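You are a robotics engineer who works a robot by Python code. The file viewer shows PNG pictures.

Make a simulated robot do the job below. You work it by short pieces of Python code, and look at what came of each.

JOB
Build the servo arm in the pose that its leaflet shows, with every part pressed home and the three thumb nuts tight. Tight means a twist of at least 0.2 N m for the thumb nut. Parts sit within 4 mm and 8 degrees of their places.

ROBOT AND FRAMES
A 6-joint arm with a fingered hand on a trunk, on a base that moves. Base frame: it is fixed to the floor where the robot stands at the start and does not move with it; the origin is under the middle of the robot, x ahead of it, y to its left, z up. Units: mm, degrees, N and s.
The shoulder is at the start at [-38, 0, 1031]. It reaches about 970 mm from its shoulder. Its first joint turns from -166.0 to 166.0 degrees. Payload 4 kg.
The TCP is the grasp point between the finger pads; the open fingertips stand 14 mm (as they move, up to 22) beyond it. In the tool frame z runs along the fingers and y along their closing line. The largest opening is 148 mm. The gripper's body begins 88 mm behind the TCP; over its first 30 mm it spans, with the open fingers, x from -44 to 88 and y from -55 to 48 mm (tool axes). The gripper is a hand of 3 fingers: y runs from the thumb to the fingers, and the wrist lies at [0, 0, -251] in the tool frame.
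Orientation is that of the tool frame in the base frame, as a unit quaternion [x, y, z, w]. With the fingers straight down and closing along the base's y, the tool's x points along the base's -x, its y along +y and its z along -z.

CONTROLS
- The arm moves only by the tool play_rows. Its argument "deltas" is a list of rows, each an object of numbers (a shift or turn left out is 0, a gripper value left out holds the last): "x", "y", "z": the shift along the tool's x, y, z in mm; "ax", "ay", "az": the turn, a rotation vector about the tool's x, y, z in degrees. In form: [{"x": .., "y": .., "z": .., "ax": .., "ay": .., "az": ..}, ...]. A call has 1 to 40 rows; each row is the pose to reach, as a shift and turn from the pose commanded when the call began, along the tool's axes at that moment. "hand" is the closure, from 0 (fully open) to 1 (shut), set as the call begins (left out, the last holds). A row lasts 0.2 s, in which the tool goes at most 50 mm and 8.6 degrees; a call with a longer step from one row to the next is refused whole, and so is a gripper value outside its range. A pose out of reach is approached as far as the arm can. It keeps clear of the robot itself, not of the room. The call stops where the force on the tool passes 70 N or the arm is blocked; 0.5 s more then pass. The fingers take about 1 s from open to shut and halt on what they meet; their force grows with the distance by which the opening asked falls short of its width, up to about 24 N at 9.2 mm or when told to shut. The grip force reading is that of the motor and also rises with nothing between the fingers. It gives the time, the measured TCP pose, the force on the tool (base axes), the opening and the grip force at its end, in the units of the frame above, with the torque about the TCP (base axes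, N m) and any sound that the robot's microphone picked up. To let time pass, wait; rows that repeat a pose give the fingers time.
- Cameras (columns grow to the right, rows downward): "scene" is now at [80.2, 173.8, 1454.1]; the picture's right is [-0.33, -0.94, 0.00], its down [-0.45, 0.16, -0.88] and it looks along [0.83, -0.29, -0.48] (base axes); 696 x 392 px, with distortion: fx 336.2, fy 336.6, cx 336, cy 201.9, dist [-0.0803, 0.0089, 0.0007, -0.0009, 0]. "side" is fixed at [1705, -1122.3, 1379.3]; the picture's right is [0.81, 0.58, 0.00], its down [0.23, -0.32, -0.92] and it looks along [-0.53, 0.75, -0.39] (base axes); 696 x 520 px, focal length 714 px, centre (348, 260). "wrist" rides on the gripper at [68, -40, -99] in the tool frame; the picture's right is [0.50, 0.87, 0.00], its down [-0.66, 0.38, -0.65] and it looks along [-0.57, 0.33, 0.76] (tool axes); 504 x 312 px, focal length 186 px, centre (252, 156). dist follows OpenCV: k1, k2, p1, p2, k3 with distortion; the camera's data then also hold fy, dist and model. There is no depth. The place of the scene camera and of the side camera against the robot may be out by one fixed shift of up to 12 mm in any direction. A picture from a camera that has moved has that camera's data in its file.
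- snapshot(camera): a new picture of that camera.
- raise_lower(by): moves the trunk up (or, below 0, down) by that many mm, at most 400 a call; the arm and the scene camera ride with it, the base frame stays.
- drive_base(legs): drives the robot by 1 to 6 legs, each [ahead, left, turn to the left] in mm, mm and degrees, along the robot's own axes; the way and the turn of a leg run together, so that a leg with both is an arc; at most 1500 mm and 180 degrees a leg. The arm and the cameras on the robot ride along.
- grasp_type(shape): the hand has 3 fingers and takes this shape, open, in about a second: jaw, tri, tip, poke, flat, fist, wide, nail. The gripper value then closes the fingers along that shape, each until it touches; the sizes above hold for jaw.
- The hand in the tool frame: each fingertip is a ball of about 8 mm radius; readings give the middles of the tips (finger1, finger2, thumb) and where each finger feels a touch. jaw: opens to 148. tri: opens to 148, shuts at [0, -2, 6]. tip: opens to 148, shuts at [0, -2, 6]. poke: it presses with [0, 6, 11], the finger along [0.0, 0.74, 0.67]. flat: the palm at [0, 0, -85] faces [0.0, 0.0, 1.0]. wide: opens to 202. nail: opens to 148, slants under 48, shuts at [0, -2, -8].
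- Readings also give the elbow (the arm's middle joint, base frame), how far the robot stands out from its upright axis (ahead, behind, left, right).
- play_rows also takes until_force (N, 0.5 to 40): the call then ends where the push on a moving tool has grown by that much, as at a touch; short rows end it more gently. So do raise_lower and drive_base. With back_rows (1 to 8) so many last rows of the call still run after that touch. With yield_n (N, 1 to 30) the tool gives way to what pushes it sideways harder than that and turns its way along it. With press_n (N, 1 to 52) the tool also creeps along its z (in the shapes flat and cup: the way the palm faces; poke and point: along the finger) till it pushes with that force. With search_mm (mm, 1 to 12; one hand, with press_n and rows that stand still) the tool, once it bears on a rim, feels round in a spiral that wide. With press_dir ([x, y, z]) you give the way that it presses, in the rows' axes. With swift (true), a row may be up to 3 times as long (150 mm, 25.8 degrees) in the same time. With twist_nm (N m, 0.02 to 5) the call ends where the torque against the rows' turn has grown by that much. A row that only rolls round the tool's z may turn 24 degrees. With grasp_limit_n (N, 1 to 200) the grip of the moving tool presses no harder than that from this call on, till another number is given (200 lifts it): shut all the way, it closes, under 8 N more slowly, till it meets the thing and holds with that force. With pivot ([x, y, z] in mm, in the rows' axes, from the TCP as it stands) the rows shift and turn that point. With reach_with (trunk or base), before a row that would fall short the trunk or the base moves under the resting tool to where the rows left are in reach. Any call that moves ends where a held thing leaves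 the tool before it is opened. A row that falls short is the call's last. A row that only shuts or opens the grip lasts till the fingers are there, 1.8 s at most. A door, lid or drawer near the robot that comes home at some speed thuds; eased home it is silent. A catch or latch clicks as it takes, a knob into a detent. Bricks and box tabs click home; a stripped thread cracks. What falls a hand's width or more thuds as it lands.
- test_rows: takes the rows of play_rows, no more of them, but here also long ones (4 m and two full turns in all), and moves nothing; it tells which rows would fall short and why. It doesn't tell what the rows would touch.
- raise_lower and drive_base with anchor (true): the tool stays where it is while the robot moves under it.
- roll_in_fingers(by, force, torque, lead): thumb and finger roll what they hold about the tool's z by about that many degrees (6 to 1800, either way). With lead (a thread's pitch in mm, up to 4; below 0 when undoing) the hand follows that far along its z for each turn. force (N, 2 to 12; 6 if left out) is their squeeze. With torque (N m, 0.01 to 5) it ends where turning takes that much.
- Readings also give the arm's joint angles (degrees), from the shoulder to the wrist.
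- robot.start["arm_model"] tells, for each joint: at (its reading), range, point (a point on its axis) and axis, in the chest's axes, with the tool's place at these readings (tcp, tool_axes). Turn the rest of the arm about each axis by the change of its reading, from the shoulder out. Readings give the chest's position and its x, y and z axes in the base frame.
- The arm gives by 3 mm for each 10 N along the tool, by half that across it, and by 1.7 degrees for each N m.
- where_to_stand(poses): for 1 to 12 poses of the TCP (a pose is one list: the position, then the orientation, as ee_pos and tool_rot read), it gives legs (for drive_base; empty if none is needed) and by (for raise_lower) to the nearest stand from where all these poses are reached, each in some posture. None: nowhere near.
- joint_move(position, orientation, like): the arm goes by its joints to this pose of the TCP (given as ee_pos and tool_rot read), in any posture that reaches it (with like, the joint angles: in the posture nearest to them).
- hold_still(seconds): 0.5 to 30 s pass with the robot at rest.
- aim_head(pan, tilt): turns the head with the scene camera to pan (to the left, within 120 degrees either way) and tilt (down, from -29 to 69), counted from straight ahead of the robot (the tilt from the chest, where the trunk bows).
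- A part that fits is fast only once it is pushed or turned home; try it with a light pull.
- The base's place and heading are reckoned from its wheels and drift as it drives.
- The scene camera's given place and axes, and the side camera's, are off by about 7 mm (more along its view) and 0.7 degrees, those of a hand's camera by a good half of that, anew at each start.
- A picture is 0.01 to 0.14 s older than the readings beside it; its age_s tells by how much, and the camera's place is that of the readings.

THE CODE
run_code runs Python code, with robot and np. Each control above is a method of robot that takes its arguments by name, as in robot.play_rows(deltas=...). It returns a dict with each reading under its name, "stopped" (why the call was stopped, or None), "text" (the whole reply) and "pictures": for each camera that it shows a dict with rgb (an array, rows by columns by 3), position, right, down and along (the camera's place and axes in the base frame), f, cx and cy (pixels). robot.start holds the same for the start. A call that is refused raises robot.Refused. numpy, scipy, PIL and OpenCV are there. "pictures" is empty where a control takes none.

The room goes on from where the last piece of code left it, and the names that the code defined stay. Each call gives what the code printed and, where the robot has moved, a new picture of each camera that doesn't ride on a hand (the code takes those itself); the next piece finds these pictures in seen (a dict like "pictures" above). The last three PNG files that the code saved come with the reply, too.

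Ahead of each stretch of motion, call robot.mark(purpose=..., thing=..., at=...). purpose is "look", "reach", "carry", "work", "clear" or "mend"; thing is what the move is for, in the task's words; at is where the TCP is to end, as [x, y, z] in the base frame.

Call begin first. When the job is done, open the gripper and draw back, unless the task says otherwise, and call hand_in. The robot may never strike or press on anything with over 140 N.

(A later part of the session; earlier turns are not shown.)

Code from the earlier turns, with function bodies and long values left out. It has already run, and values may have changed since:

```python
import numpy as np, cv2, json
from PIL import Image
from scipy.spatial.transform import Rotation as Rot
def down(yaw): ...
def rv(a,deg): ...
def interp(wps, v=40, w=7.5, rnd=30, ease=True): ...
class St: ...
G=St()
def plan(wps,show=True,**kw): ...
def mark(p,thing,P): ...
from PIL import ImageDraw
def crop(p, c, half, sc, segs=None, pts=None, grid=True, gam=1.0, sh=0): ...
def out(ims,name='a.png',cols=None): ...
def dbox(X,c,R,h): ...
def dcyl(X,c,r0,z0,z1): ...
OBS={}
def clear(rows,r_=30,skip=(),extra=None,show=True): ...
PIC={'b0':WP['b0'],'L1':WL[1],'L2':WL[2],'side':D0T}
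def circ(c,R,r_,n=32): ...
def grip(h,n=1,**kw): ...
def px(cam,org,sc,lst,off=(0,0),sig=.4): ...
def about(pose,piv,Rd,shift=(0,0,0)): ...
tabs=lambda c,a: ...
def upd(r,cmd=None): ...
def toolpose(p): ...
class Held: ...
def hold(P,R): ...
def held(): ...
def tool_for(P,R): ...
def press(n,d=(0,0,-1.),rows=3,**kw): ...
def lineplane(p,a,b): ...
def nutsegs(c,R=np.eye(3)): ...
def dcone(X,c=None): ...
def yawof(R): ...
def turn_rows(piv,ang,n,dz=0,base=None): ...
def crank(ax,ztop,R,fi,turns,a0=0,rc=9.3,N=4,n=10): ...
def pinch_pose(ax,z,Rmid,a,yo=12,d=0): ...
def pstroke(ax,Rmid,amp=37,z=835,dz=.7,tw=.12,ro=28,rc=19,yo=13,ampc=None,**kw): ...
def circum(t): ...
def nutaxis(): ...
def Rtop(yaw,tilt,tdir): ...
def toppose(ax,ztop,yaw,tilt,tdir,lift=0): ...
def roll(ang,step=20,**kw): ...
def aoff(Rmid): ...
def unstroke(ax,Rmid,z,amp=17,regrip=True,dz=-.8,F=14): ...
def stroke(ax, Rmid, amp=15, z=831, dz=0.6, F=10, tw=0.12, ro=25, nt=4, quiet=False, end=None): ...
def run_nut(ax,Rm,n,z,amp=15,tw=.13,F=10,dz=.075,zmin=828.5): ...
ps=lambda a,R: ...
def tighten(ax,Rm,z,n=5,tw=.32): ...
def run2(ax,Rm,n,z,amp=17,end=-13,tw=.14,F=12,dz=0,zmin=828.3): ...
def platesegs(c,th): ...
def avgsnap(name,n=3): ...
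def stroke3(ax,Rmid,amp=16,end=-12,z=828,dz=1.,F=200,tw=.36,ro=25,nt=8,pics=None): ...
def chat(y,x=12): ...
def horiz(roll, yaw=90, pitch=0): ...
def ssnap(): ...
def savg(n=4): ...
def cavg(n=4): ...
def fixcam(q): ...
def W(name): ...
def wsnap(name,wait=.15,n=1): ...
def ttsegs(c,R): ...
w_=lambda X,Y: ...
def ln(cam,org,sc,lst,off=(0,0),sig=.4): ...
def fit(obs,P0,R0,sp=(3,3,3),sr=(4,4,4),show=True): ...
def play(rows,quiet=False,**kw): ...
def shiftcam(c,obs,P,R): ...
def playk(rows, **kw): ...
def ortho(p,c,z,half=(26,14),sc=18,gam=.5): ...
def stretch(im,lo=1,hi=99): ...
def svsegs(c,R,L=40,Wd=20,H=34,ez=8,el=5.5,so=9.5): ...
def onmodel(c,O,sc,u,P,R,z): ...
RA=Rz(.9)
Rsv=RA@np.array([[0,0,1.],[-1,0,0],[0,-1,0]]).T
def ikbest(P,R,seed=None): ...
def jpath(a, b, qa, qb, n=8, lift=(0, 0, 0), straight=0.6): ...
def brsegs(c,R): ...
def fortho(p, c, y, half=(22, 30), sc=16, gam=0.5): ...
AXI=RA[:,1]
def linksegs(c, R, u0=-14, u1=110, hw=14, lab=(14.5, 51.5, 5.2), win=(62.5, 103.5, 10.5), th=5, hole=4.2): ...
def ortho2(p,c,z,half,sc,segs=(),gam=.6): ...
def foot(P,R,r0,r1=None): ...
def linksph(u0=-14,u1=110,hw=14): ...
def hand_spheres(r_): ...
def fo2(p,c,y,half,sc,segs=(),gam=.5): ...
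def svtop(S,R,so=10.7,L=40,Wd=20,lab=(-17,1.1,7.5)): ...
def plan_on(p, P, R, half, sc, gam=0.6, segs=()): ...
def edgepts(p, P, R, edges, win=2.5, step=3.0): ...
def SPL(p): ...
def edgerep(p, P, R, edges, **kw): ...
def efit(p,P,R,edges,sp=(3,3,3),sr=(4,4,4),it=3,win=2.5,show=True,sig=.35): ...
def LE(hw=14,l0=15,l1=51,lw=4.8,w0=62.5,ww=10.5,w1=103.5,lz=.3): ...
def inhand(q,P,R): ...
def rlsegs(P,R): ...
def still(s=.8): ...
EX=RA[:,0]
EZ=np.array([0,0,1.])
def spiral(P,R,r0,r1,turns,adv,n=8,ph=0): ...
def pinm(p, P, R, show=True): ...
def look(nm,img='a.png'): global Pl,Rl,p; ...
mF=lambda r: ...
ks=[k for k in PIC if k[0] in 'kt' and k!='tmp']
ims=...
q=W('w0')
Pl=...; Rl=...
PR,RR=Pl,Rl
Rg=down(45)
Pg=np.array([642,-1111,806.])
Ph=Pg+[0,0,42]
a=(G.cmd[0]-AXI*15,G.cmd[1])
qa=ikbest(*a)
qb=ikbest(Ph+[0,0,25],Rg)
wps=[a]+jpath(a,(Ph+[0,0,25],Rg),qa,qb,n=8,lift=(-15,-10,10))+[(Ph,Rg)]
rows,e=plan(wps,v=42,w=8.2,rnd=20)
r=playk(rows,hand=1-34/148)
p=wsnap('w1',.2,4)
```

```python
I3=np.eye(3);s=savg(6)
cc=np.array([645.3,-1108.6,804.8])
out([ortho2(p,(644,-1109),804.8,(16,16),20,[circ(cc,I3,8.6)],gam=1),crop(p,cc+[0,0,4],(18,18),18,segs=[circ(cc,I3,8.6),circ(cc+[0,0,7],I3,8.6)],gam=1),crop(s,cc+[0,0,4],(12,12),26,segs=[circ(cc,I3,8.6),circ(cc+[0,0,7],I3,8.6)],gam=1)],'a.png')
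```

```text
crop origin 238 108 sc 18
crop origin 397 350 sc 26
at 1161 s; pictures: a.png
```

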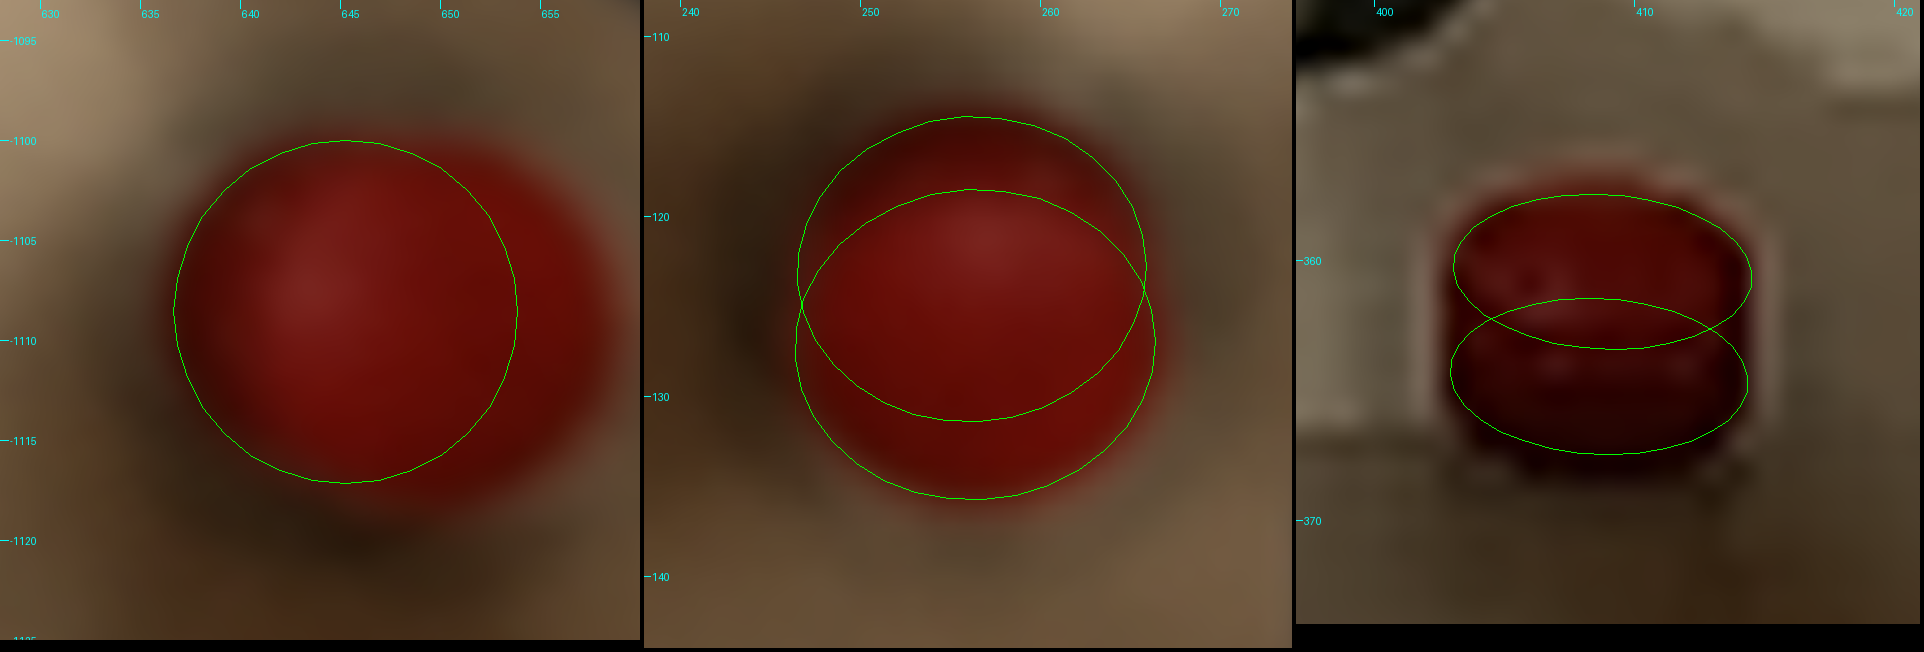

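```python
Pg=G.cmd[0]+np.array([4.3,2.0,0]);Pg[2]=805
r=playk(interp([G.cmd,(Pg+[0,0,20],Rg),(Pg+[0,0,4],Rg)],v=12,rnd=6))
rows=[(Pg+[0,0,k],Rg) for k in (2.5,1,-.5,-2,-3.5)]
r=play(rows,until_force=2)
zt=G.P[2];r=playk([(G.cmd[0]+[0,0,1.0],Rg)]*5,hand=1.0,grasp_limit_n=7);print(r['fingertips'])
p=wsnap('w2',.2,4)
out([crop(p,(252,150),(60,45),10,gam=.7)],'a.png')
```

```text
t=1162.5 P=[  645.2 -1107.8   808. ] err=[-1.1  1.2 -1. ] [0.2 0.1 0. ] F=[-0.4 -0.4  0.6] Tq=[-0.02  0.01  0.04] open=32.9 gf=0.1 q=[ 12.  68.  55.   2.  52. -58.]
t=1164.2 P=[  646.9 -1109.5   805.4] err=[0. 0. 0.] [0. 0. 0.] F=[-0.3  0.4  0.8] Tq=[-0.05 -0.01 -0.01] open=33.7 gf=0.0 q=[ 12.  68.  55.   1.  52. -58.] | touch: [-, [-18.4, 9.2, 0.0], -] | stopped in row 5: the force on the tool changed by as much as was asked; the commanded pose now lies on the row's line, as far along as the tool got
t=1165.6 P=[  646.5 -1109.4   804. ] err=[-0.4  0.1 -2.4] [0.2 0.1 0. ] F=[-0.6 -0.1  0. ] Tq=[-0.02 -0.02  0.03] open=15.4 gf=6.9 q=[ 12.  68.  55.   2.  52. -58.] | mean force: [-0.42, -0.31, 0.25] | touch: [[8.1, 4.0, -9.8], [-7.0, 3.8, -9.5], [0.7, -10.1, -9.4]]
[[13.2, 6.4, -9.1], [-12.0, 7.2, -9.0], [0.2, -15.1, -8.6]]
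crop origin 192 105 sc 10
at 1166 s; pictures: scene, side, a.png
```

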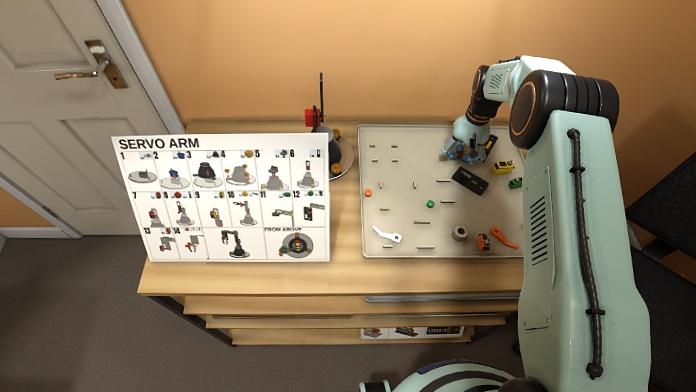

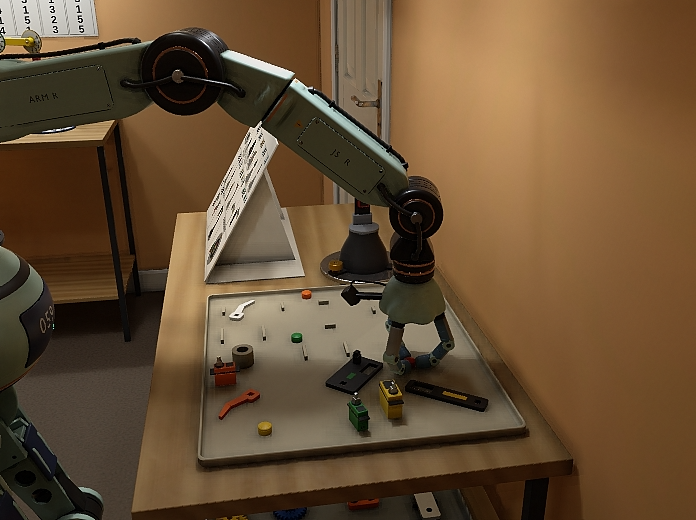

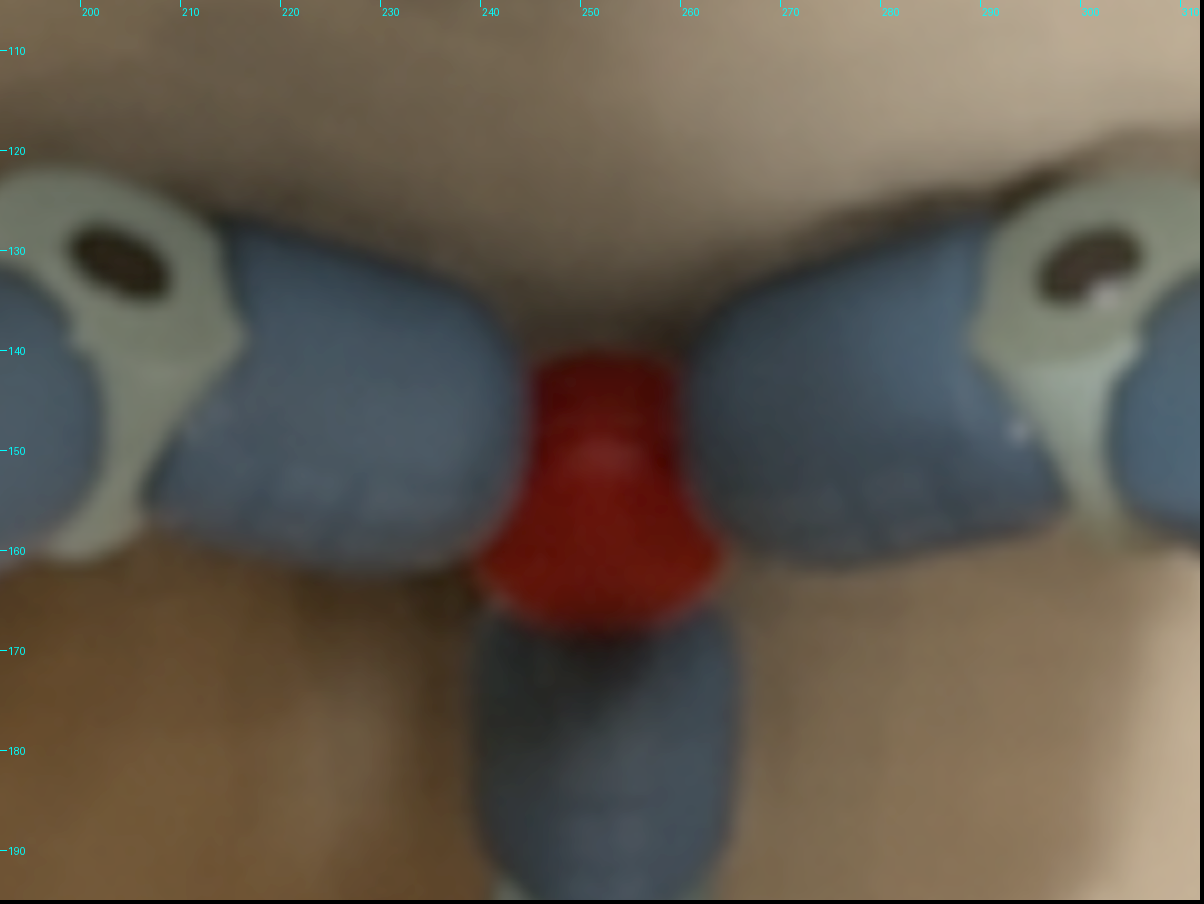

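```python
H1=np.array([654.6,-730.5,958.8])
Rc=RA@horiz(70);b=(H1-AXI*22.3,Rc);b0=(b[0]-AXI*25,Rc)
a=(G.cmd[0]+[0,0,55],Rg);qa=ikbest(*a);qb=ikbest(*b0);print(qb.round())
wps=[(G.cmd[0]+[0,0,20],Rg),a]+jpath(a,b0,qa,qb,n=8,lift=(-10,-15,10))+[b]
rows,e=plan(wps,v=40,w=8.2,rnd=18);rows=[(G.cmd[0]+[0,0,5],Rg)]+rows;clear(rows,15)
mark('carry','red cap',H1-AXI*1)
r=playk(rows);print(r['fingertips'])
p=wsnap('w3',.3,8);c=cavg(6)
out([crop(p,(252,140),(75,60),10,gam=.7)],'a.png');out([crop(c,(325,105),(25,30),14,gam=.7)],'b.png')
```

```text
[  5.  81.   0.  44.  86.  95. -60.]
n 15 maxerr 0.01 qmin [  3.  63.  45.   1.  53. -61.] qmax [ 12.  81.  58.  87.  95. -58.] end [  3.  81.  46.  87.  93. -61.] maxstep [2. 3. 2. 8. 6. 1.]
n 16 maxerr 0.03 qmin [  3.  63.  45.   1.  52. -61.] qmax [ 12.  81.  58.  87.  95. -58.] end [  3.  81.  46.  87.  93. -61.] maxstep [2. 3. 2. 8. 6. 1.]
{'table': (9.7, 0, 9), 'cone': (46.9, 15, 17), 'tt': (39.3, 15, 17), 'br': (15.1, 15, 9), 'ysv': (40.1, 0, 25), 'peg': (31.0, 0, 28), 'rl': (21.1, 15, 9)}
t=1169.2 P=[ 653.5 -753.1  956.2] err=[-1.4 -0.3 -2.6] [-0.2 -0.1 -0.3] F=[0.6 0.8 0.1] Tq=[ 0.    0.   -0.03] open=15.5 gf=6.7 q=[  3.  80.  46.  87.  93. -62.] | touch: [[7.1, 4.1, -9.3], [-8.6, 2.8, -8.8], [0.2, -9.5, -9.7]]
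[[13.2, 6.4, -9.1], [-12.6, 5.9, -9.4], [-0.1, -16.4, -9.0]]
crop origin 177 80 sc 10
crop origin 300 75 sc 14
at 1169 s; pictures: scene, side, a.png, b.png
```

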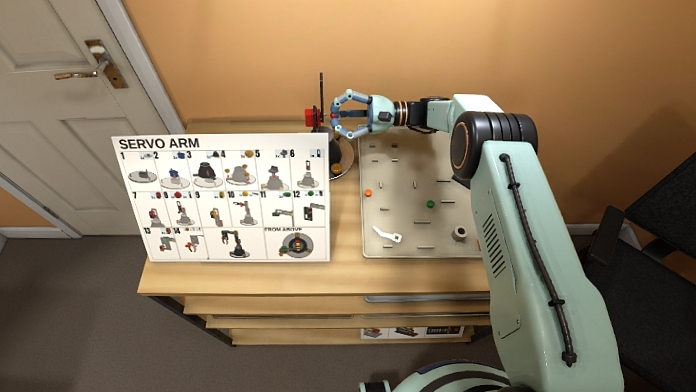

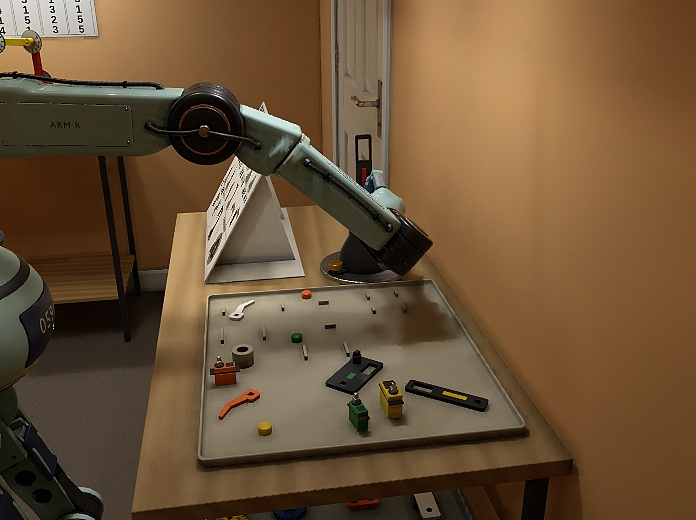

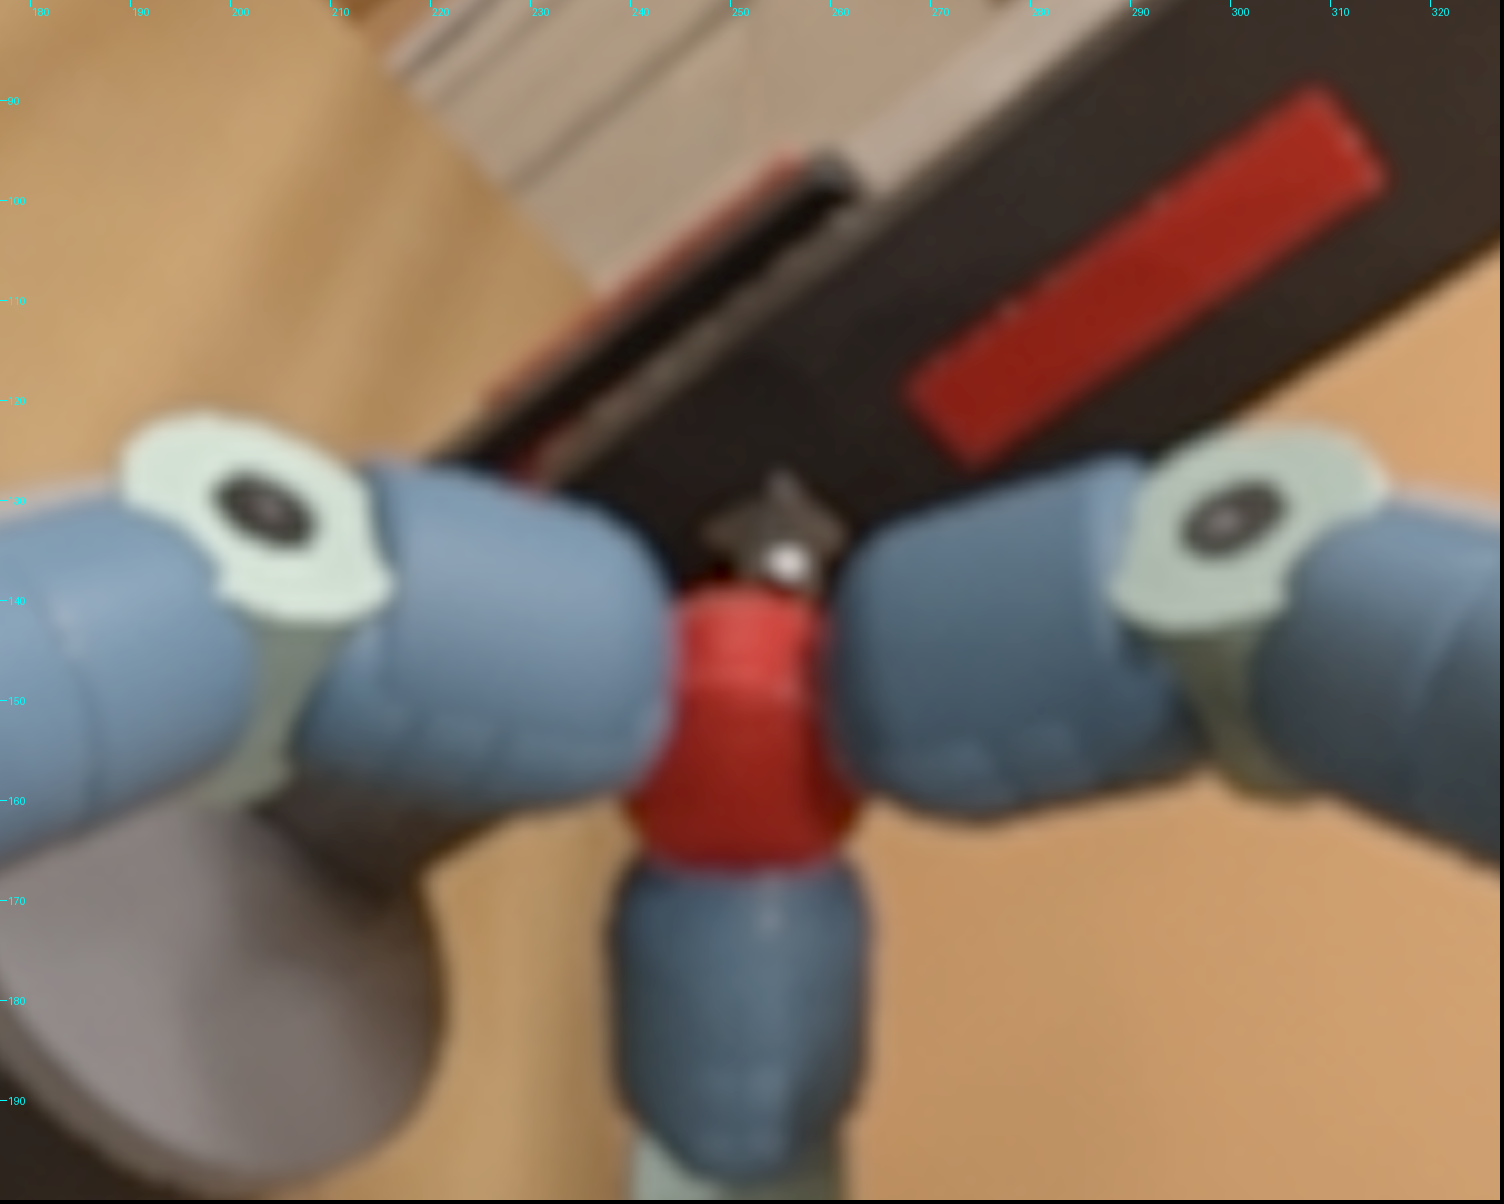

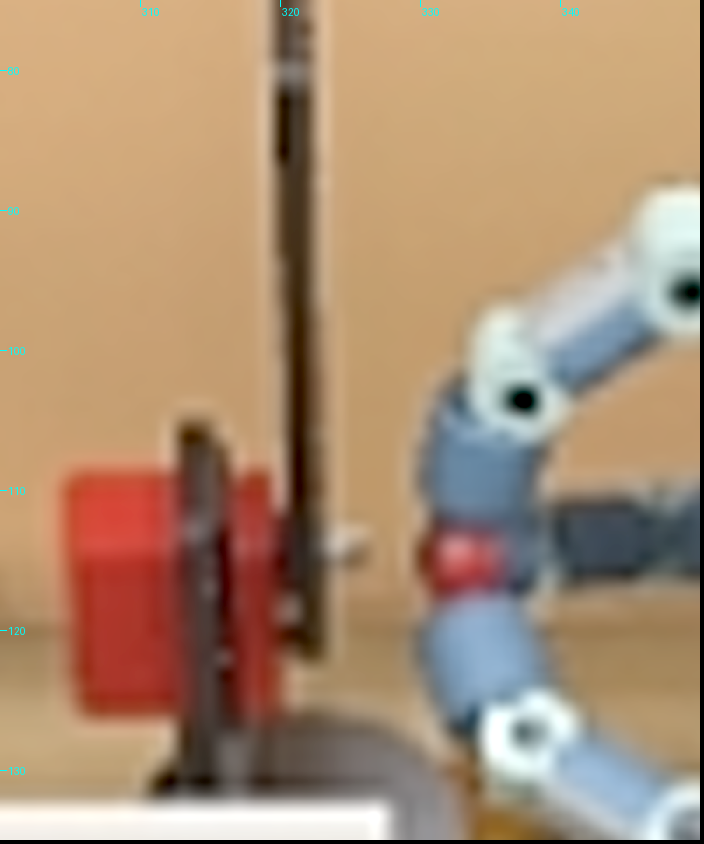

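```python
E2=[((17,4.12,.65),(48,4.12,.65),'lab+'),((17,-4.12,.65),(48,-4.12,.65),'lab-'),((15.6,-3,.65),(15.6,3,.65),'lab0'),((49.8,-3,.65),(49.8,3,.65),'lab1'),
    ((24,-15,0),(90,-15,0),'far'),((20,15,-5),(55,15,-5),'nearb'),((63,-8,-5),(63,4,-5),'w0b'),((66,10.5,0),(75,10.5,0),'w+')]
Pl,Rl=efit(p,np.array([653.8,-732.5,957.5]),RR,E2,sp=(3,2,3),sr=(2,2,2),win=4);print('link in tool',G.R.T@(Pl-G.P),np.degrees(Rot.from_matrix(Rl@Rsv.T).as_rotvec()))
def capsegs(c,R,h=10,r=9): return [circ(c,R,r),circ(c-R[:,2]*(h-2),R,r)]   # c: base centre, R z from top to base
cb=G.P+G.R@np.array([0.3,-.6,2.0])
out([crop(p,(290,115),(95,60),9,gam=.8,segs=rlsegs(Pl,Rl)+capsegs(cb,G.R)+[circ(Pl+Rl[:,2]*6,Rl,2.5)])],'a.png')
out([crop(p,(252,148),(25,25),20,gam=.8,segs=rlsegs(Pl,Rl)+capsegs(cb,G.R)+[circ(Pl+Rl[:,2]*6,Rl,2.5)]),crop(W('w2'),(252,148),(25,25),20,gam=.6,segs=capsegs(W('w2')['P']+W('w2')['R']@np.array([.3,-.6,.5]),W('w2')['R']))],'b.png')
```

```text
efit P [ 653.33 -733.37  958.34] d [-0.47 -0.87  0.84  0.11  0.41 -0.01] +- [0.4  0.77 0.14 0.82 0.44 0.6 ] rms 0.22 105
link in tool [ 2.07  0.77 19.73] [ 0.63 -1.32  1.86]
crop origin 195 55 sc 9
crop origin 227 123 sc 20
crop origin 227 123 sc 20
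at 1169 s; pictures: a.png
```

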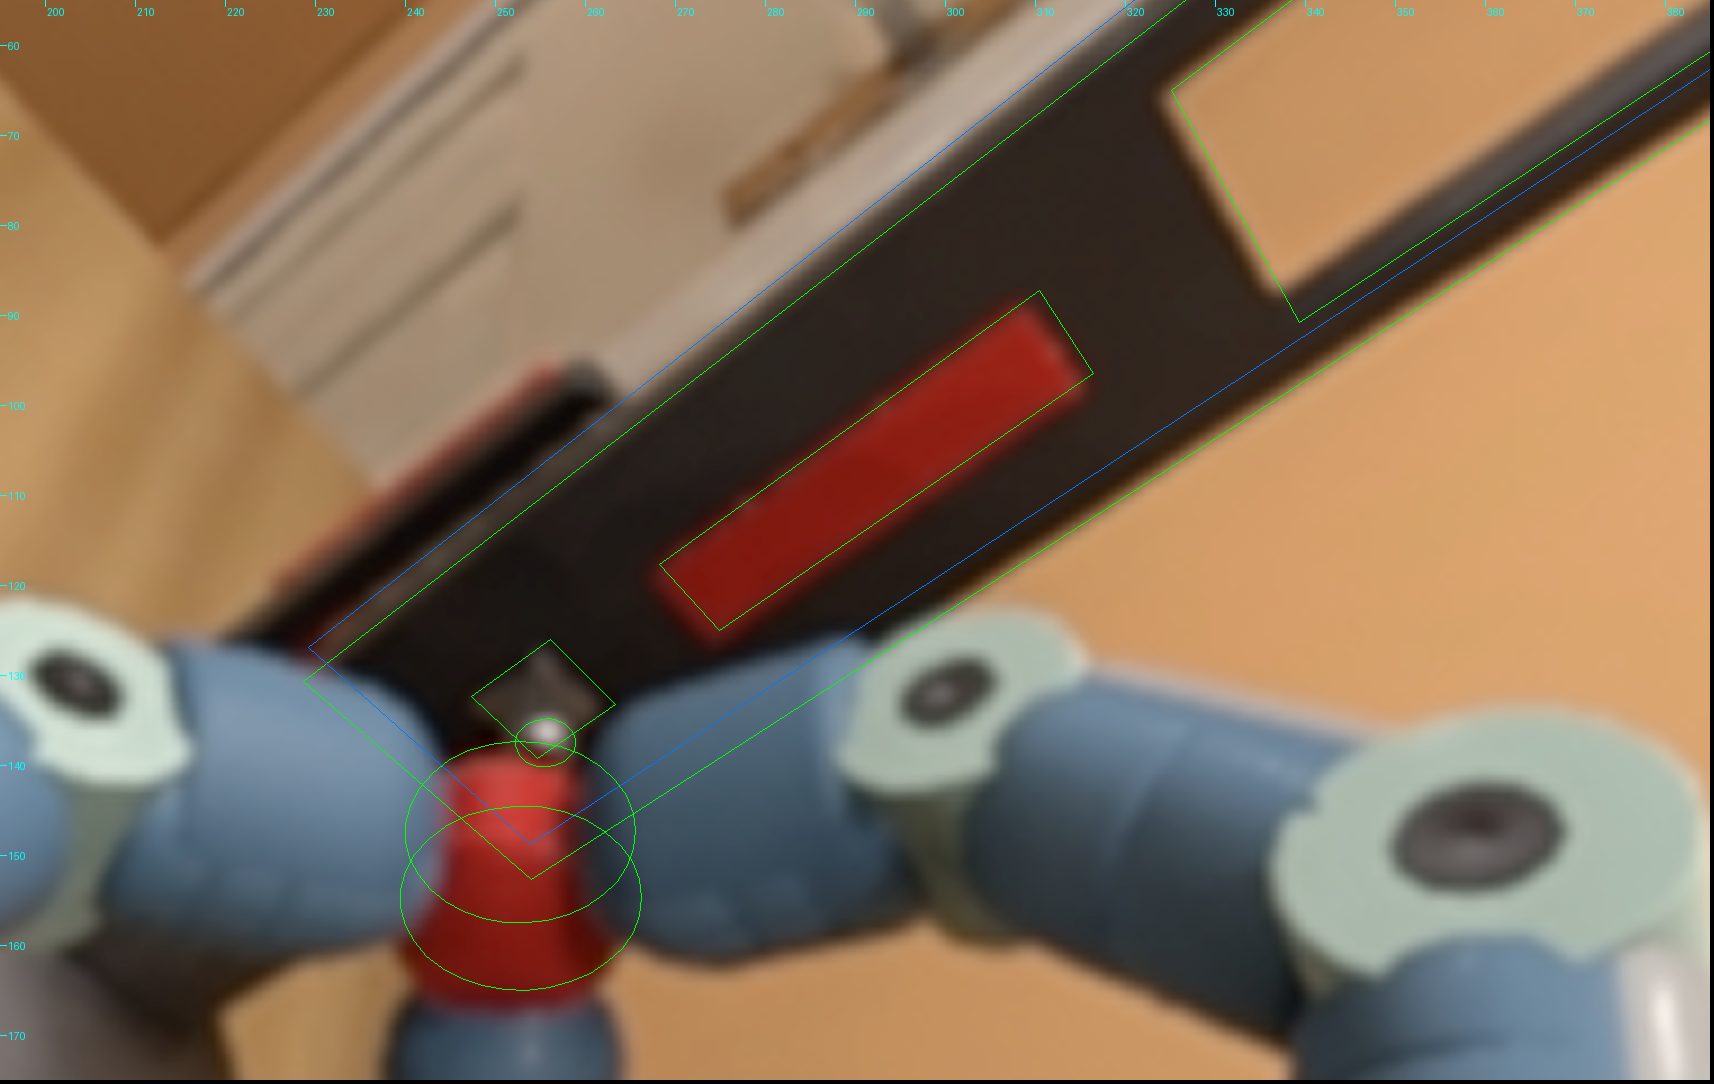

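```python
P0,R0=G.cmd;P1=P0+R0@np.array([2.5,1.8,0])
mark('work','red cap',P1+AXI*20)
rows=[(.4*P0+.6*P1+AXI*2.5,R0)]+[(P1+AXI*k,R0) for k in (5,7.5,9.5,11,12.5,14,15.5,17,18.5,20,21.5,23,24.5)]
r=playk(rows,until_force=3);print((G.P-P1)@RA,r['fingertips'])
F=still(.5)
p=wsnap('w4',.1,6);c=cavg(6)
out([crop(p,(252,145),(45,35),12,gam=.7),crop(c,(322,105),(22,30),14,gam=.7)],'a.png')
```

```text
t=1172.2 P=[ 654.5 -729.2  958.4] err=[-0.9 -0.9 -3.4] [-0.2 -0.  -0.5] F=[-0.4 -1.9  0.5] Tq=[-0.01 -0.04  0.  ] open=16.1 gf=7.2 q=[  1.  80.  47.  89.  91. -62.] | touch: [[7.3, 3.9, -8.8], [-8.0, 3.0, -9.4], [-0.3, -9.2, -8.5]]
[-0.91 23.59 -3.36] [[13.2, 6.4, -9.1], [-11.8, 6.9, -8.9], [0.2, -16.1, -9.3]]
mean F (T) [-0.03 -2.13  0.58] P [ 654.4 -729.1  958.3] [[7.0, 4.1, -9.2], [-7.5, 4.5, -8.8], [0.2, -9.9, -9.3]] 16.1
crop origin 207 110 sc 12
crop origin 300 75 sc 14
at 1173 s; pictures: scene, side, a.png
```

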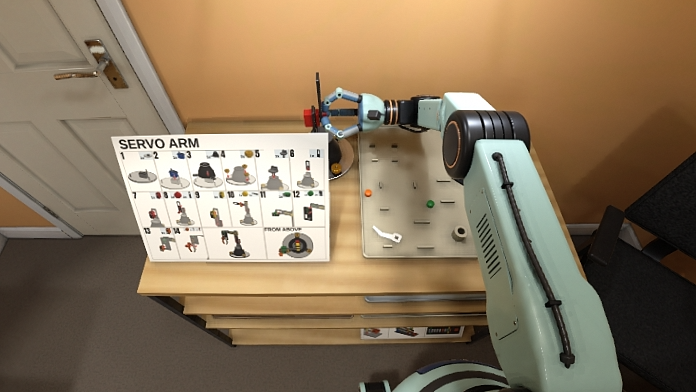

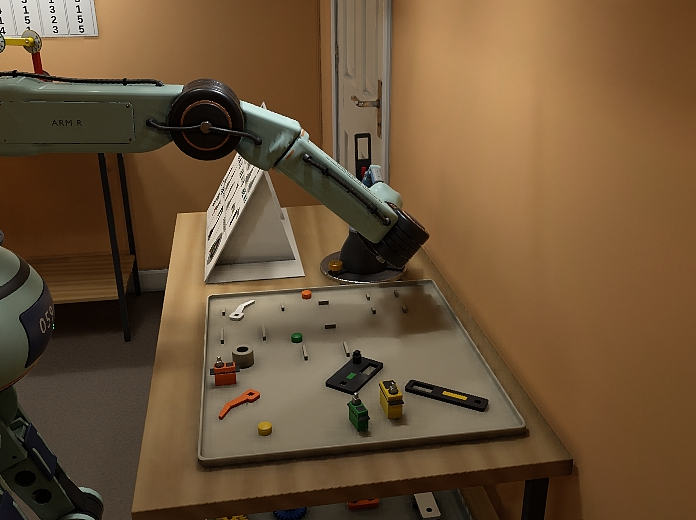

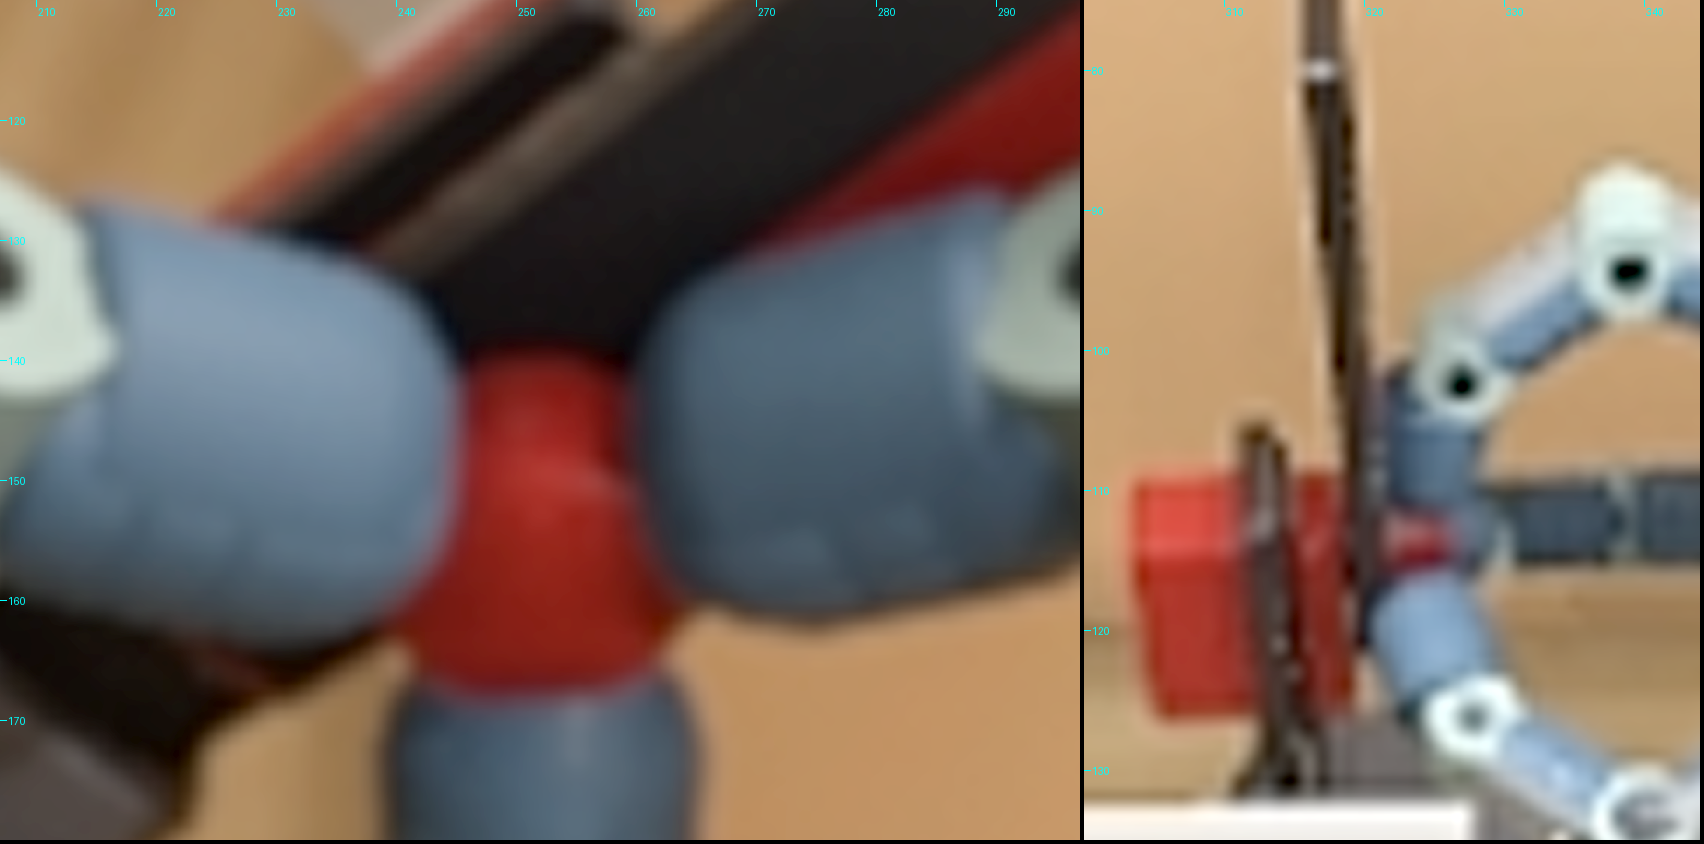

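```python
r=press(5,AXI,rows=5);print(mF(r),r['fingertips'])
c=cavg(6);p=wsnap('w5',.1,4)
out([crop(p,(252,145),(45,35),12,gam=.7),crop(c,(322,105),(22,30),14,gam=.7)],'a.png')
```

```text
t=1173.9 P=[ 655.3 -726.2  959. ] err=[0. 0. 0.] [0. 0. 0.] F=[ 1.8 -3.3  0.6] Tq=[-0.04  0.01  0.  ] open=16.1 gf=6.9 q=[  1.  80.  47.  89.  91. -62.] | mean force: [2.16, -2.25, 0.23] | touch: [[7.5, 3.6, -8.9], [-8.1, 4.2, -8.4], [0.2, -10.4, -9.2]]
[-0.08 -3.12  0.23] [[13.8, 6.5, -8.9], [-13.5, 5.0, -8.3], [0.0, -16.0, -9.4]]
crop origin 207 110 sc 12
crop origin 300 75 sc 14
at 1174 s; pictures: scene, side, a.png
```

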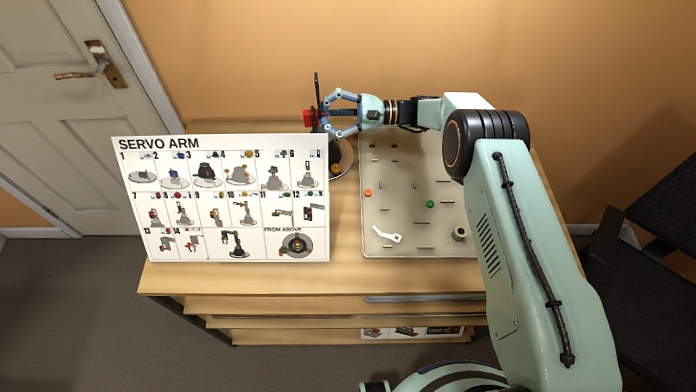

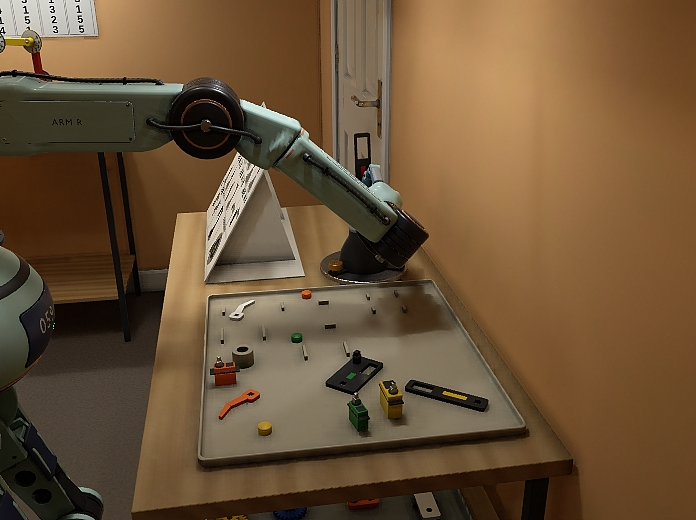

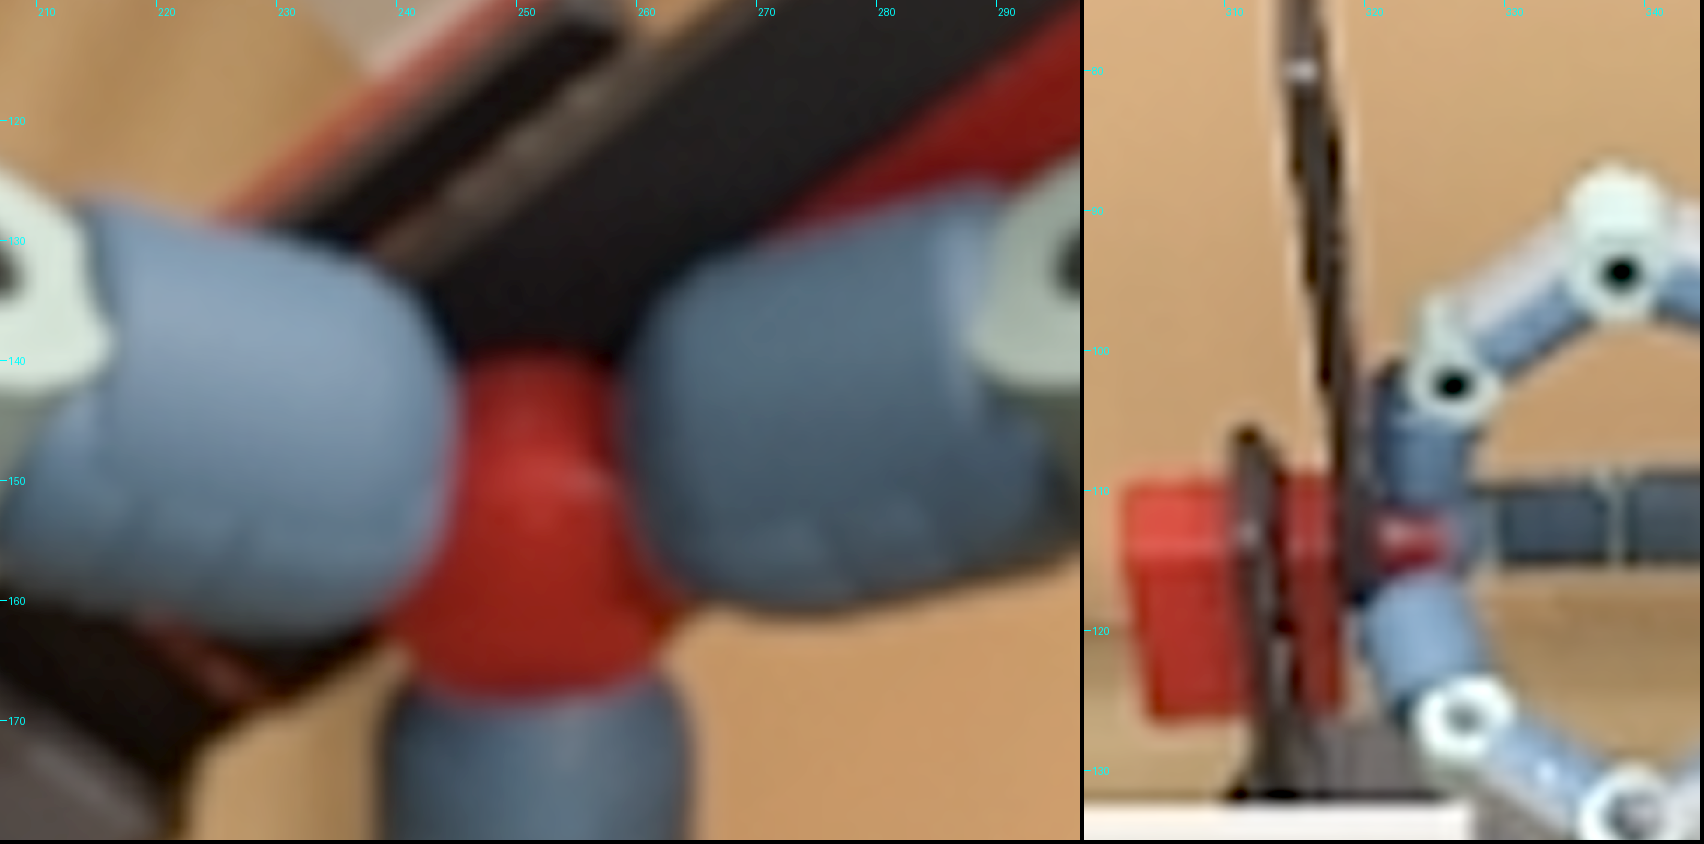

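```python
SC={};SC['w5']=c
Pl,Rl=efit(p,G.P+G.R@np.array([-.5,-1,3.]),rv(EX,-3.5)@RR,[e for e in E2 if e[2] not in('lab0','lab-')]+[((30,-4.12,.65),(48,-4.12,.65),'lab-')],sp=(2,2,2),sr=(2,2,2),win=3);print('link in tool',G.R.T@(Pl-G.P),np.degrees(Rot.from_matrix(Rl@Rsv.T).as_rotvec()),'tool axis',G.R[:,2])
cb=G.P+G.R@np.array([-.5,-1.0,1.6])
out([crop(p,(300,115),(95,60),9,gam=.6,segs=rlsegs(Pl,Rl)+capsegs(cb,G.R))],'a.png')
out([crop(c,(328,135),(32,45),14,gam=.6)],'c.png')
```

```text
efit P [ 654.87 -724.84  959.27] d [ 0.36 -1.65  1.1   0.27  0.38 -1.84] +- [0.37 0.67 0.17 0.75 0.42 0.65] rms 0.3 97
link in tool [ 0.41 -0.3   1.34] [-2.75 -1.31  0.08] tool axis [-0.01  1.   -0.  ]
crop origin 205 55 sc 9
crop origin 296 90 sc 14
at 1174 s; pictures: a.png, c.png
```

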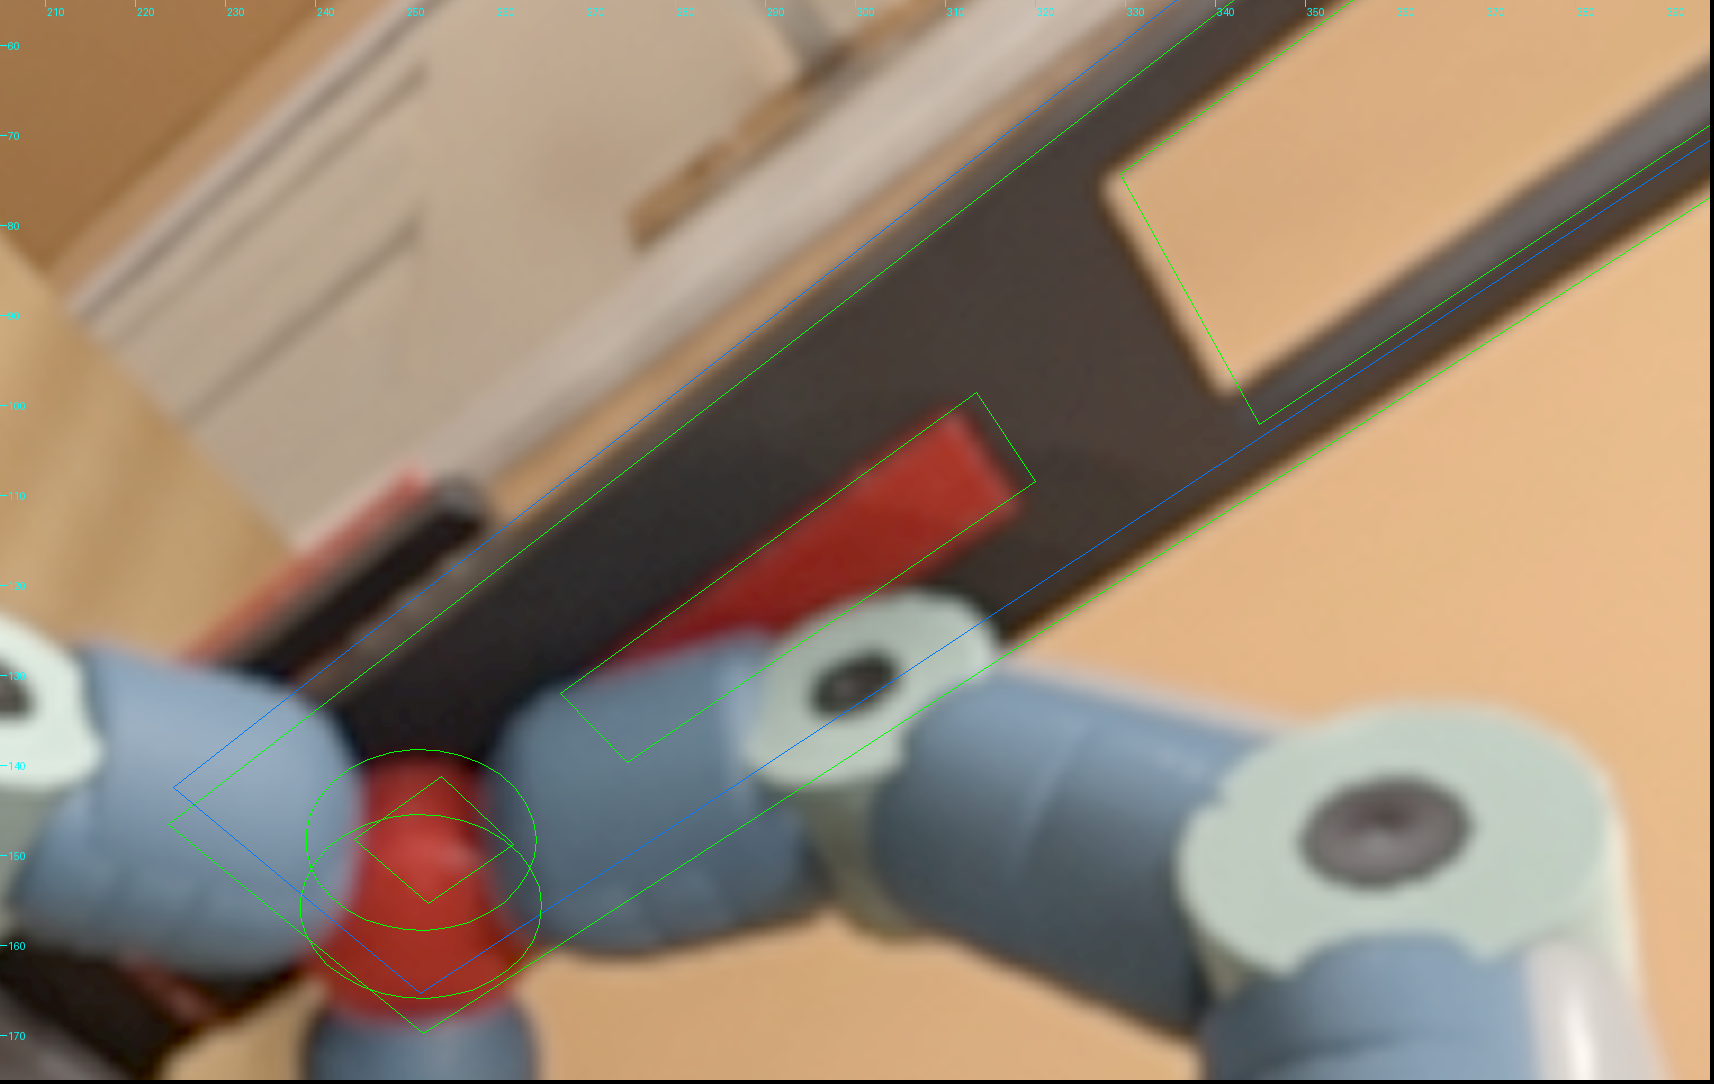

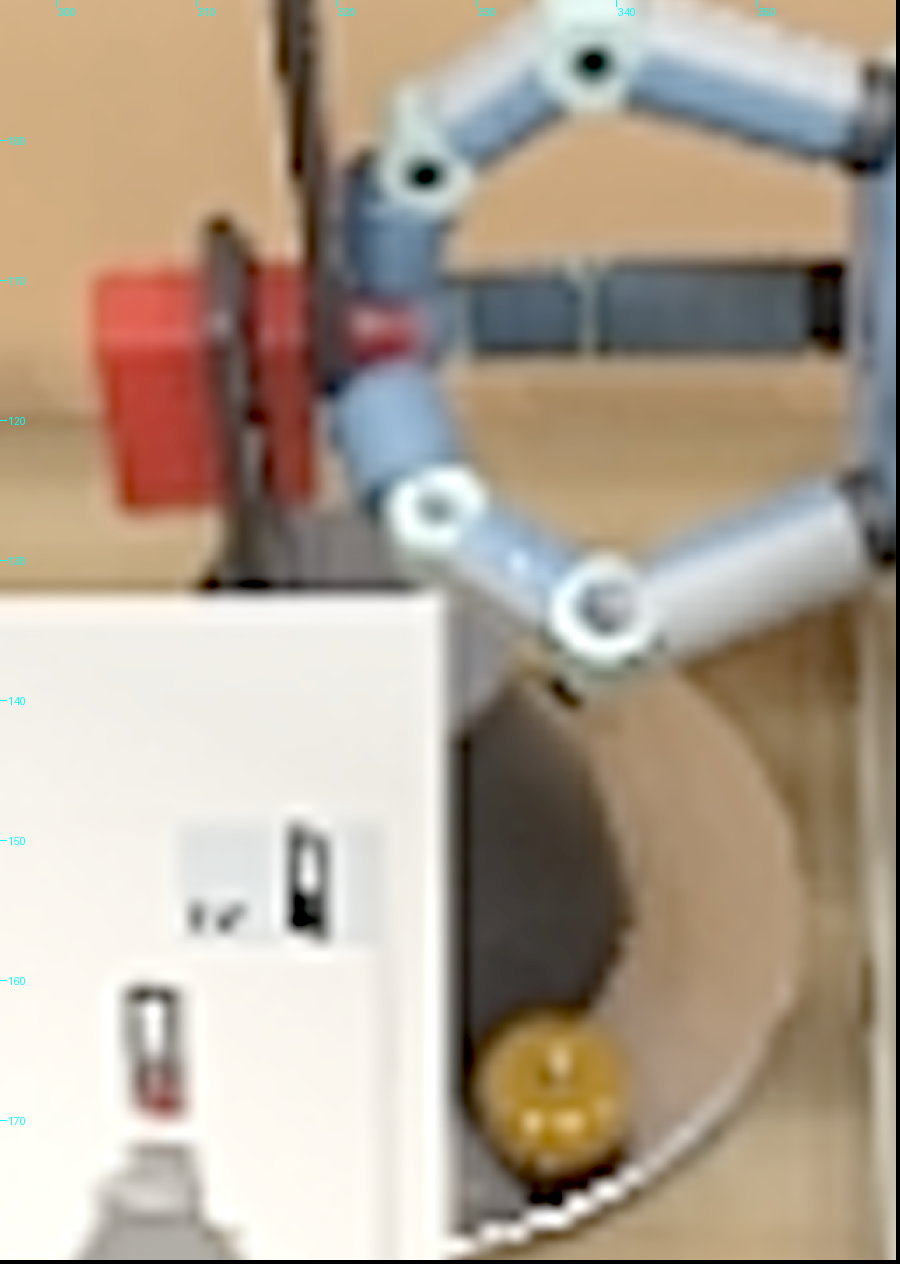

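```python
P0,R0=G.cmd;cb=P0+R0@np.array([-.5,-1,1.5])
b=about((P0,R0),cb,rv(EX,-3.2),EZ*.3)
r=playk([about((P0,R0),cb,rv(EX,-1.6),EZ*.15),b])
r=press(5.5,b[1][:,2],rows=7);print(mF(r),r['fingertips'])
c=cavg(6);p=wsnap('w6',.1,4);SC['w6']=c
out([crop(p,(252,145),(45,35),12,gam=.7),crop(c,(328,125),(32,50),10,gam=.7)],'a.png')
```

```text
t=1174.7 P=[ 655.4 -726.   958.9] err=[ 0.1 -1.4 -0.5] [0.3 0.2 0.3] F=[-0.9 -4.1  0.2] Tq=[-0.   -0.03 -0.03] open=15.7 gf=7.3 q=[  0.  78.  48.  86.  90. -61.] | touch: [[6.9, 2.6, -9.2], [-8.3, 2.6, -9.2], [0.4, -9.9, -8.6]]
t=1176.4 P=[ 655.2 -726.8  960.1] err=[0. 0. 0.] [0. 0. 0.] F=[ 2.1 -6.1 -0.3] Tq=[-0.01  0.02 -0.01] open=15.7 gf=6.9 q=[  0.  78.  49.  86.  89. -61.] | mean force: [3.29, -3.29, 0.13] | touch: [[7.2, 3.5, -9.1], [-8.3, 3.8, -8.8], [-0.6, -10.2, -9.0]]
[-0.02 -4.65  0.13] [[13.8, 6.5, -8.9], [-13.5, 5.0, -8.3], [0.0, -16.0, -9.4]]
crop origin 207 110 sc 12
crop origin 296 75 sc 10
at 1176 s; pictures: scene, side, a.png
```

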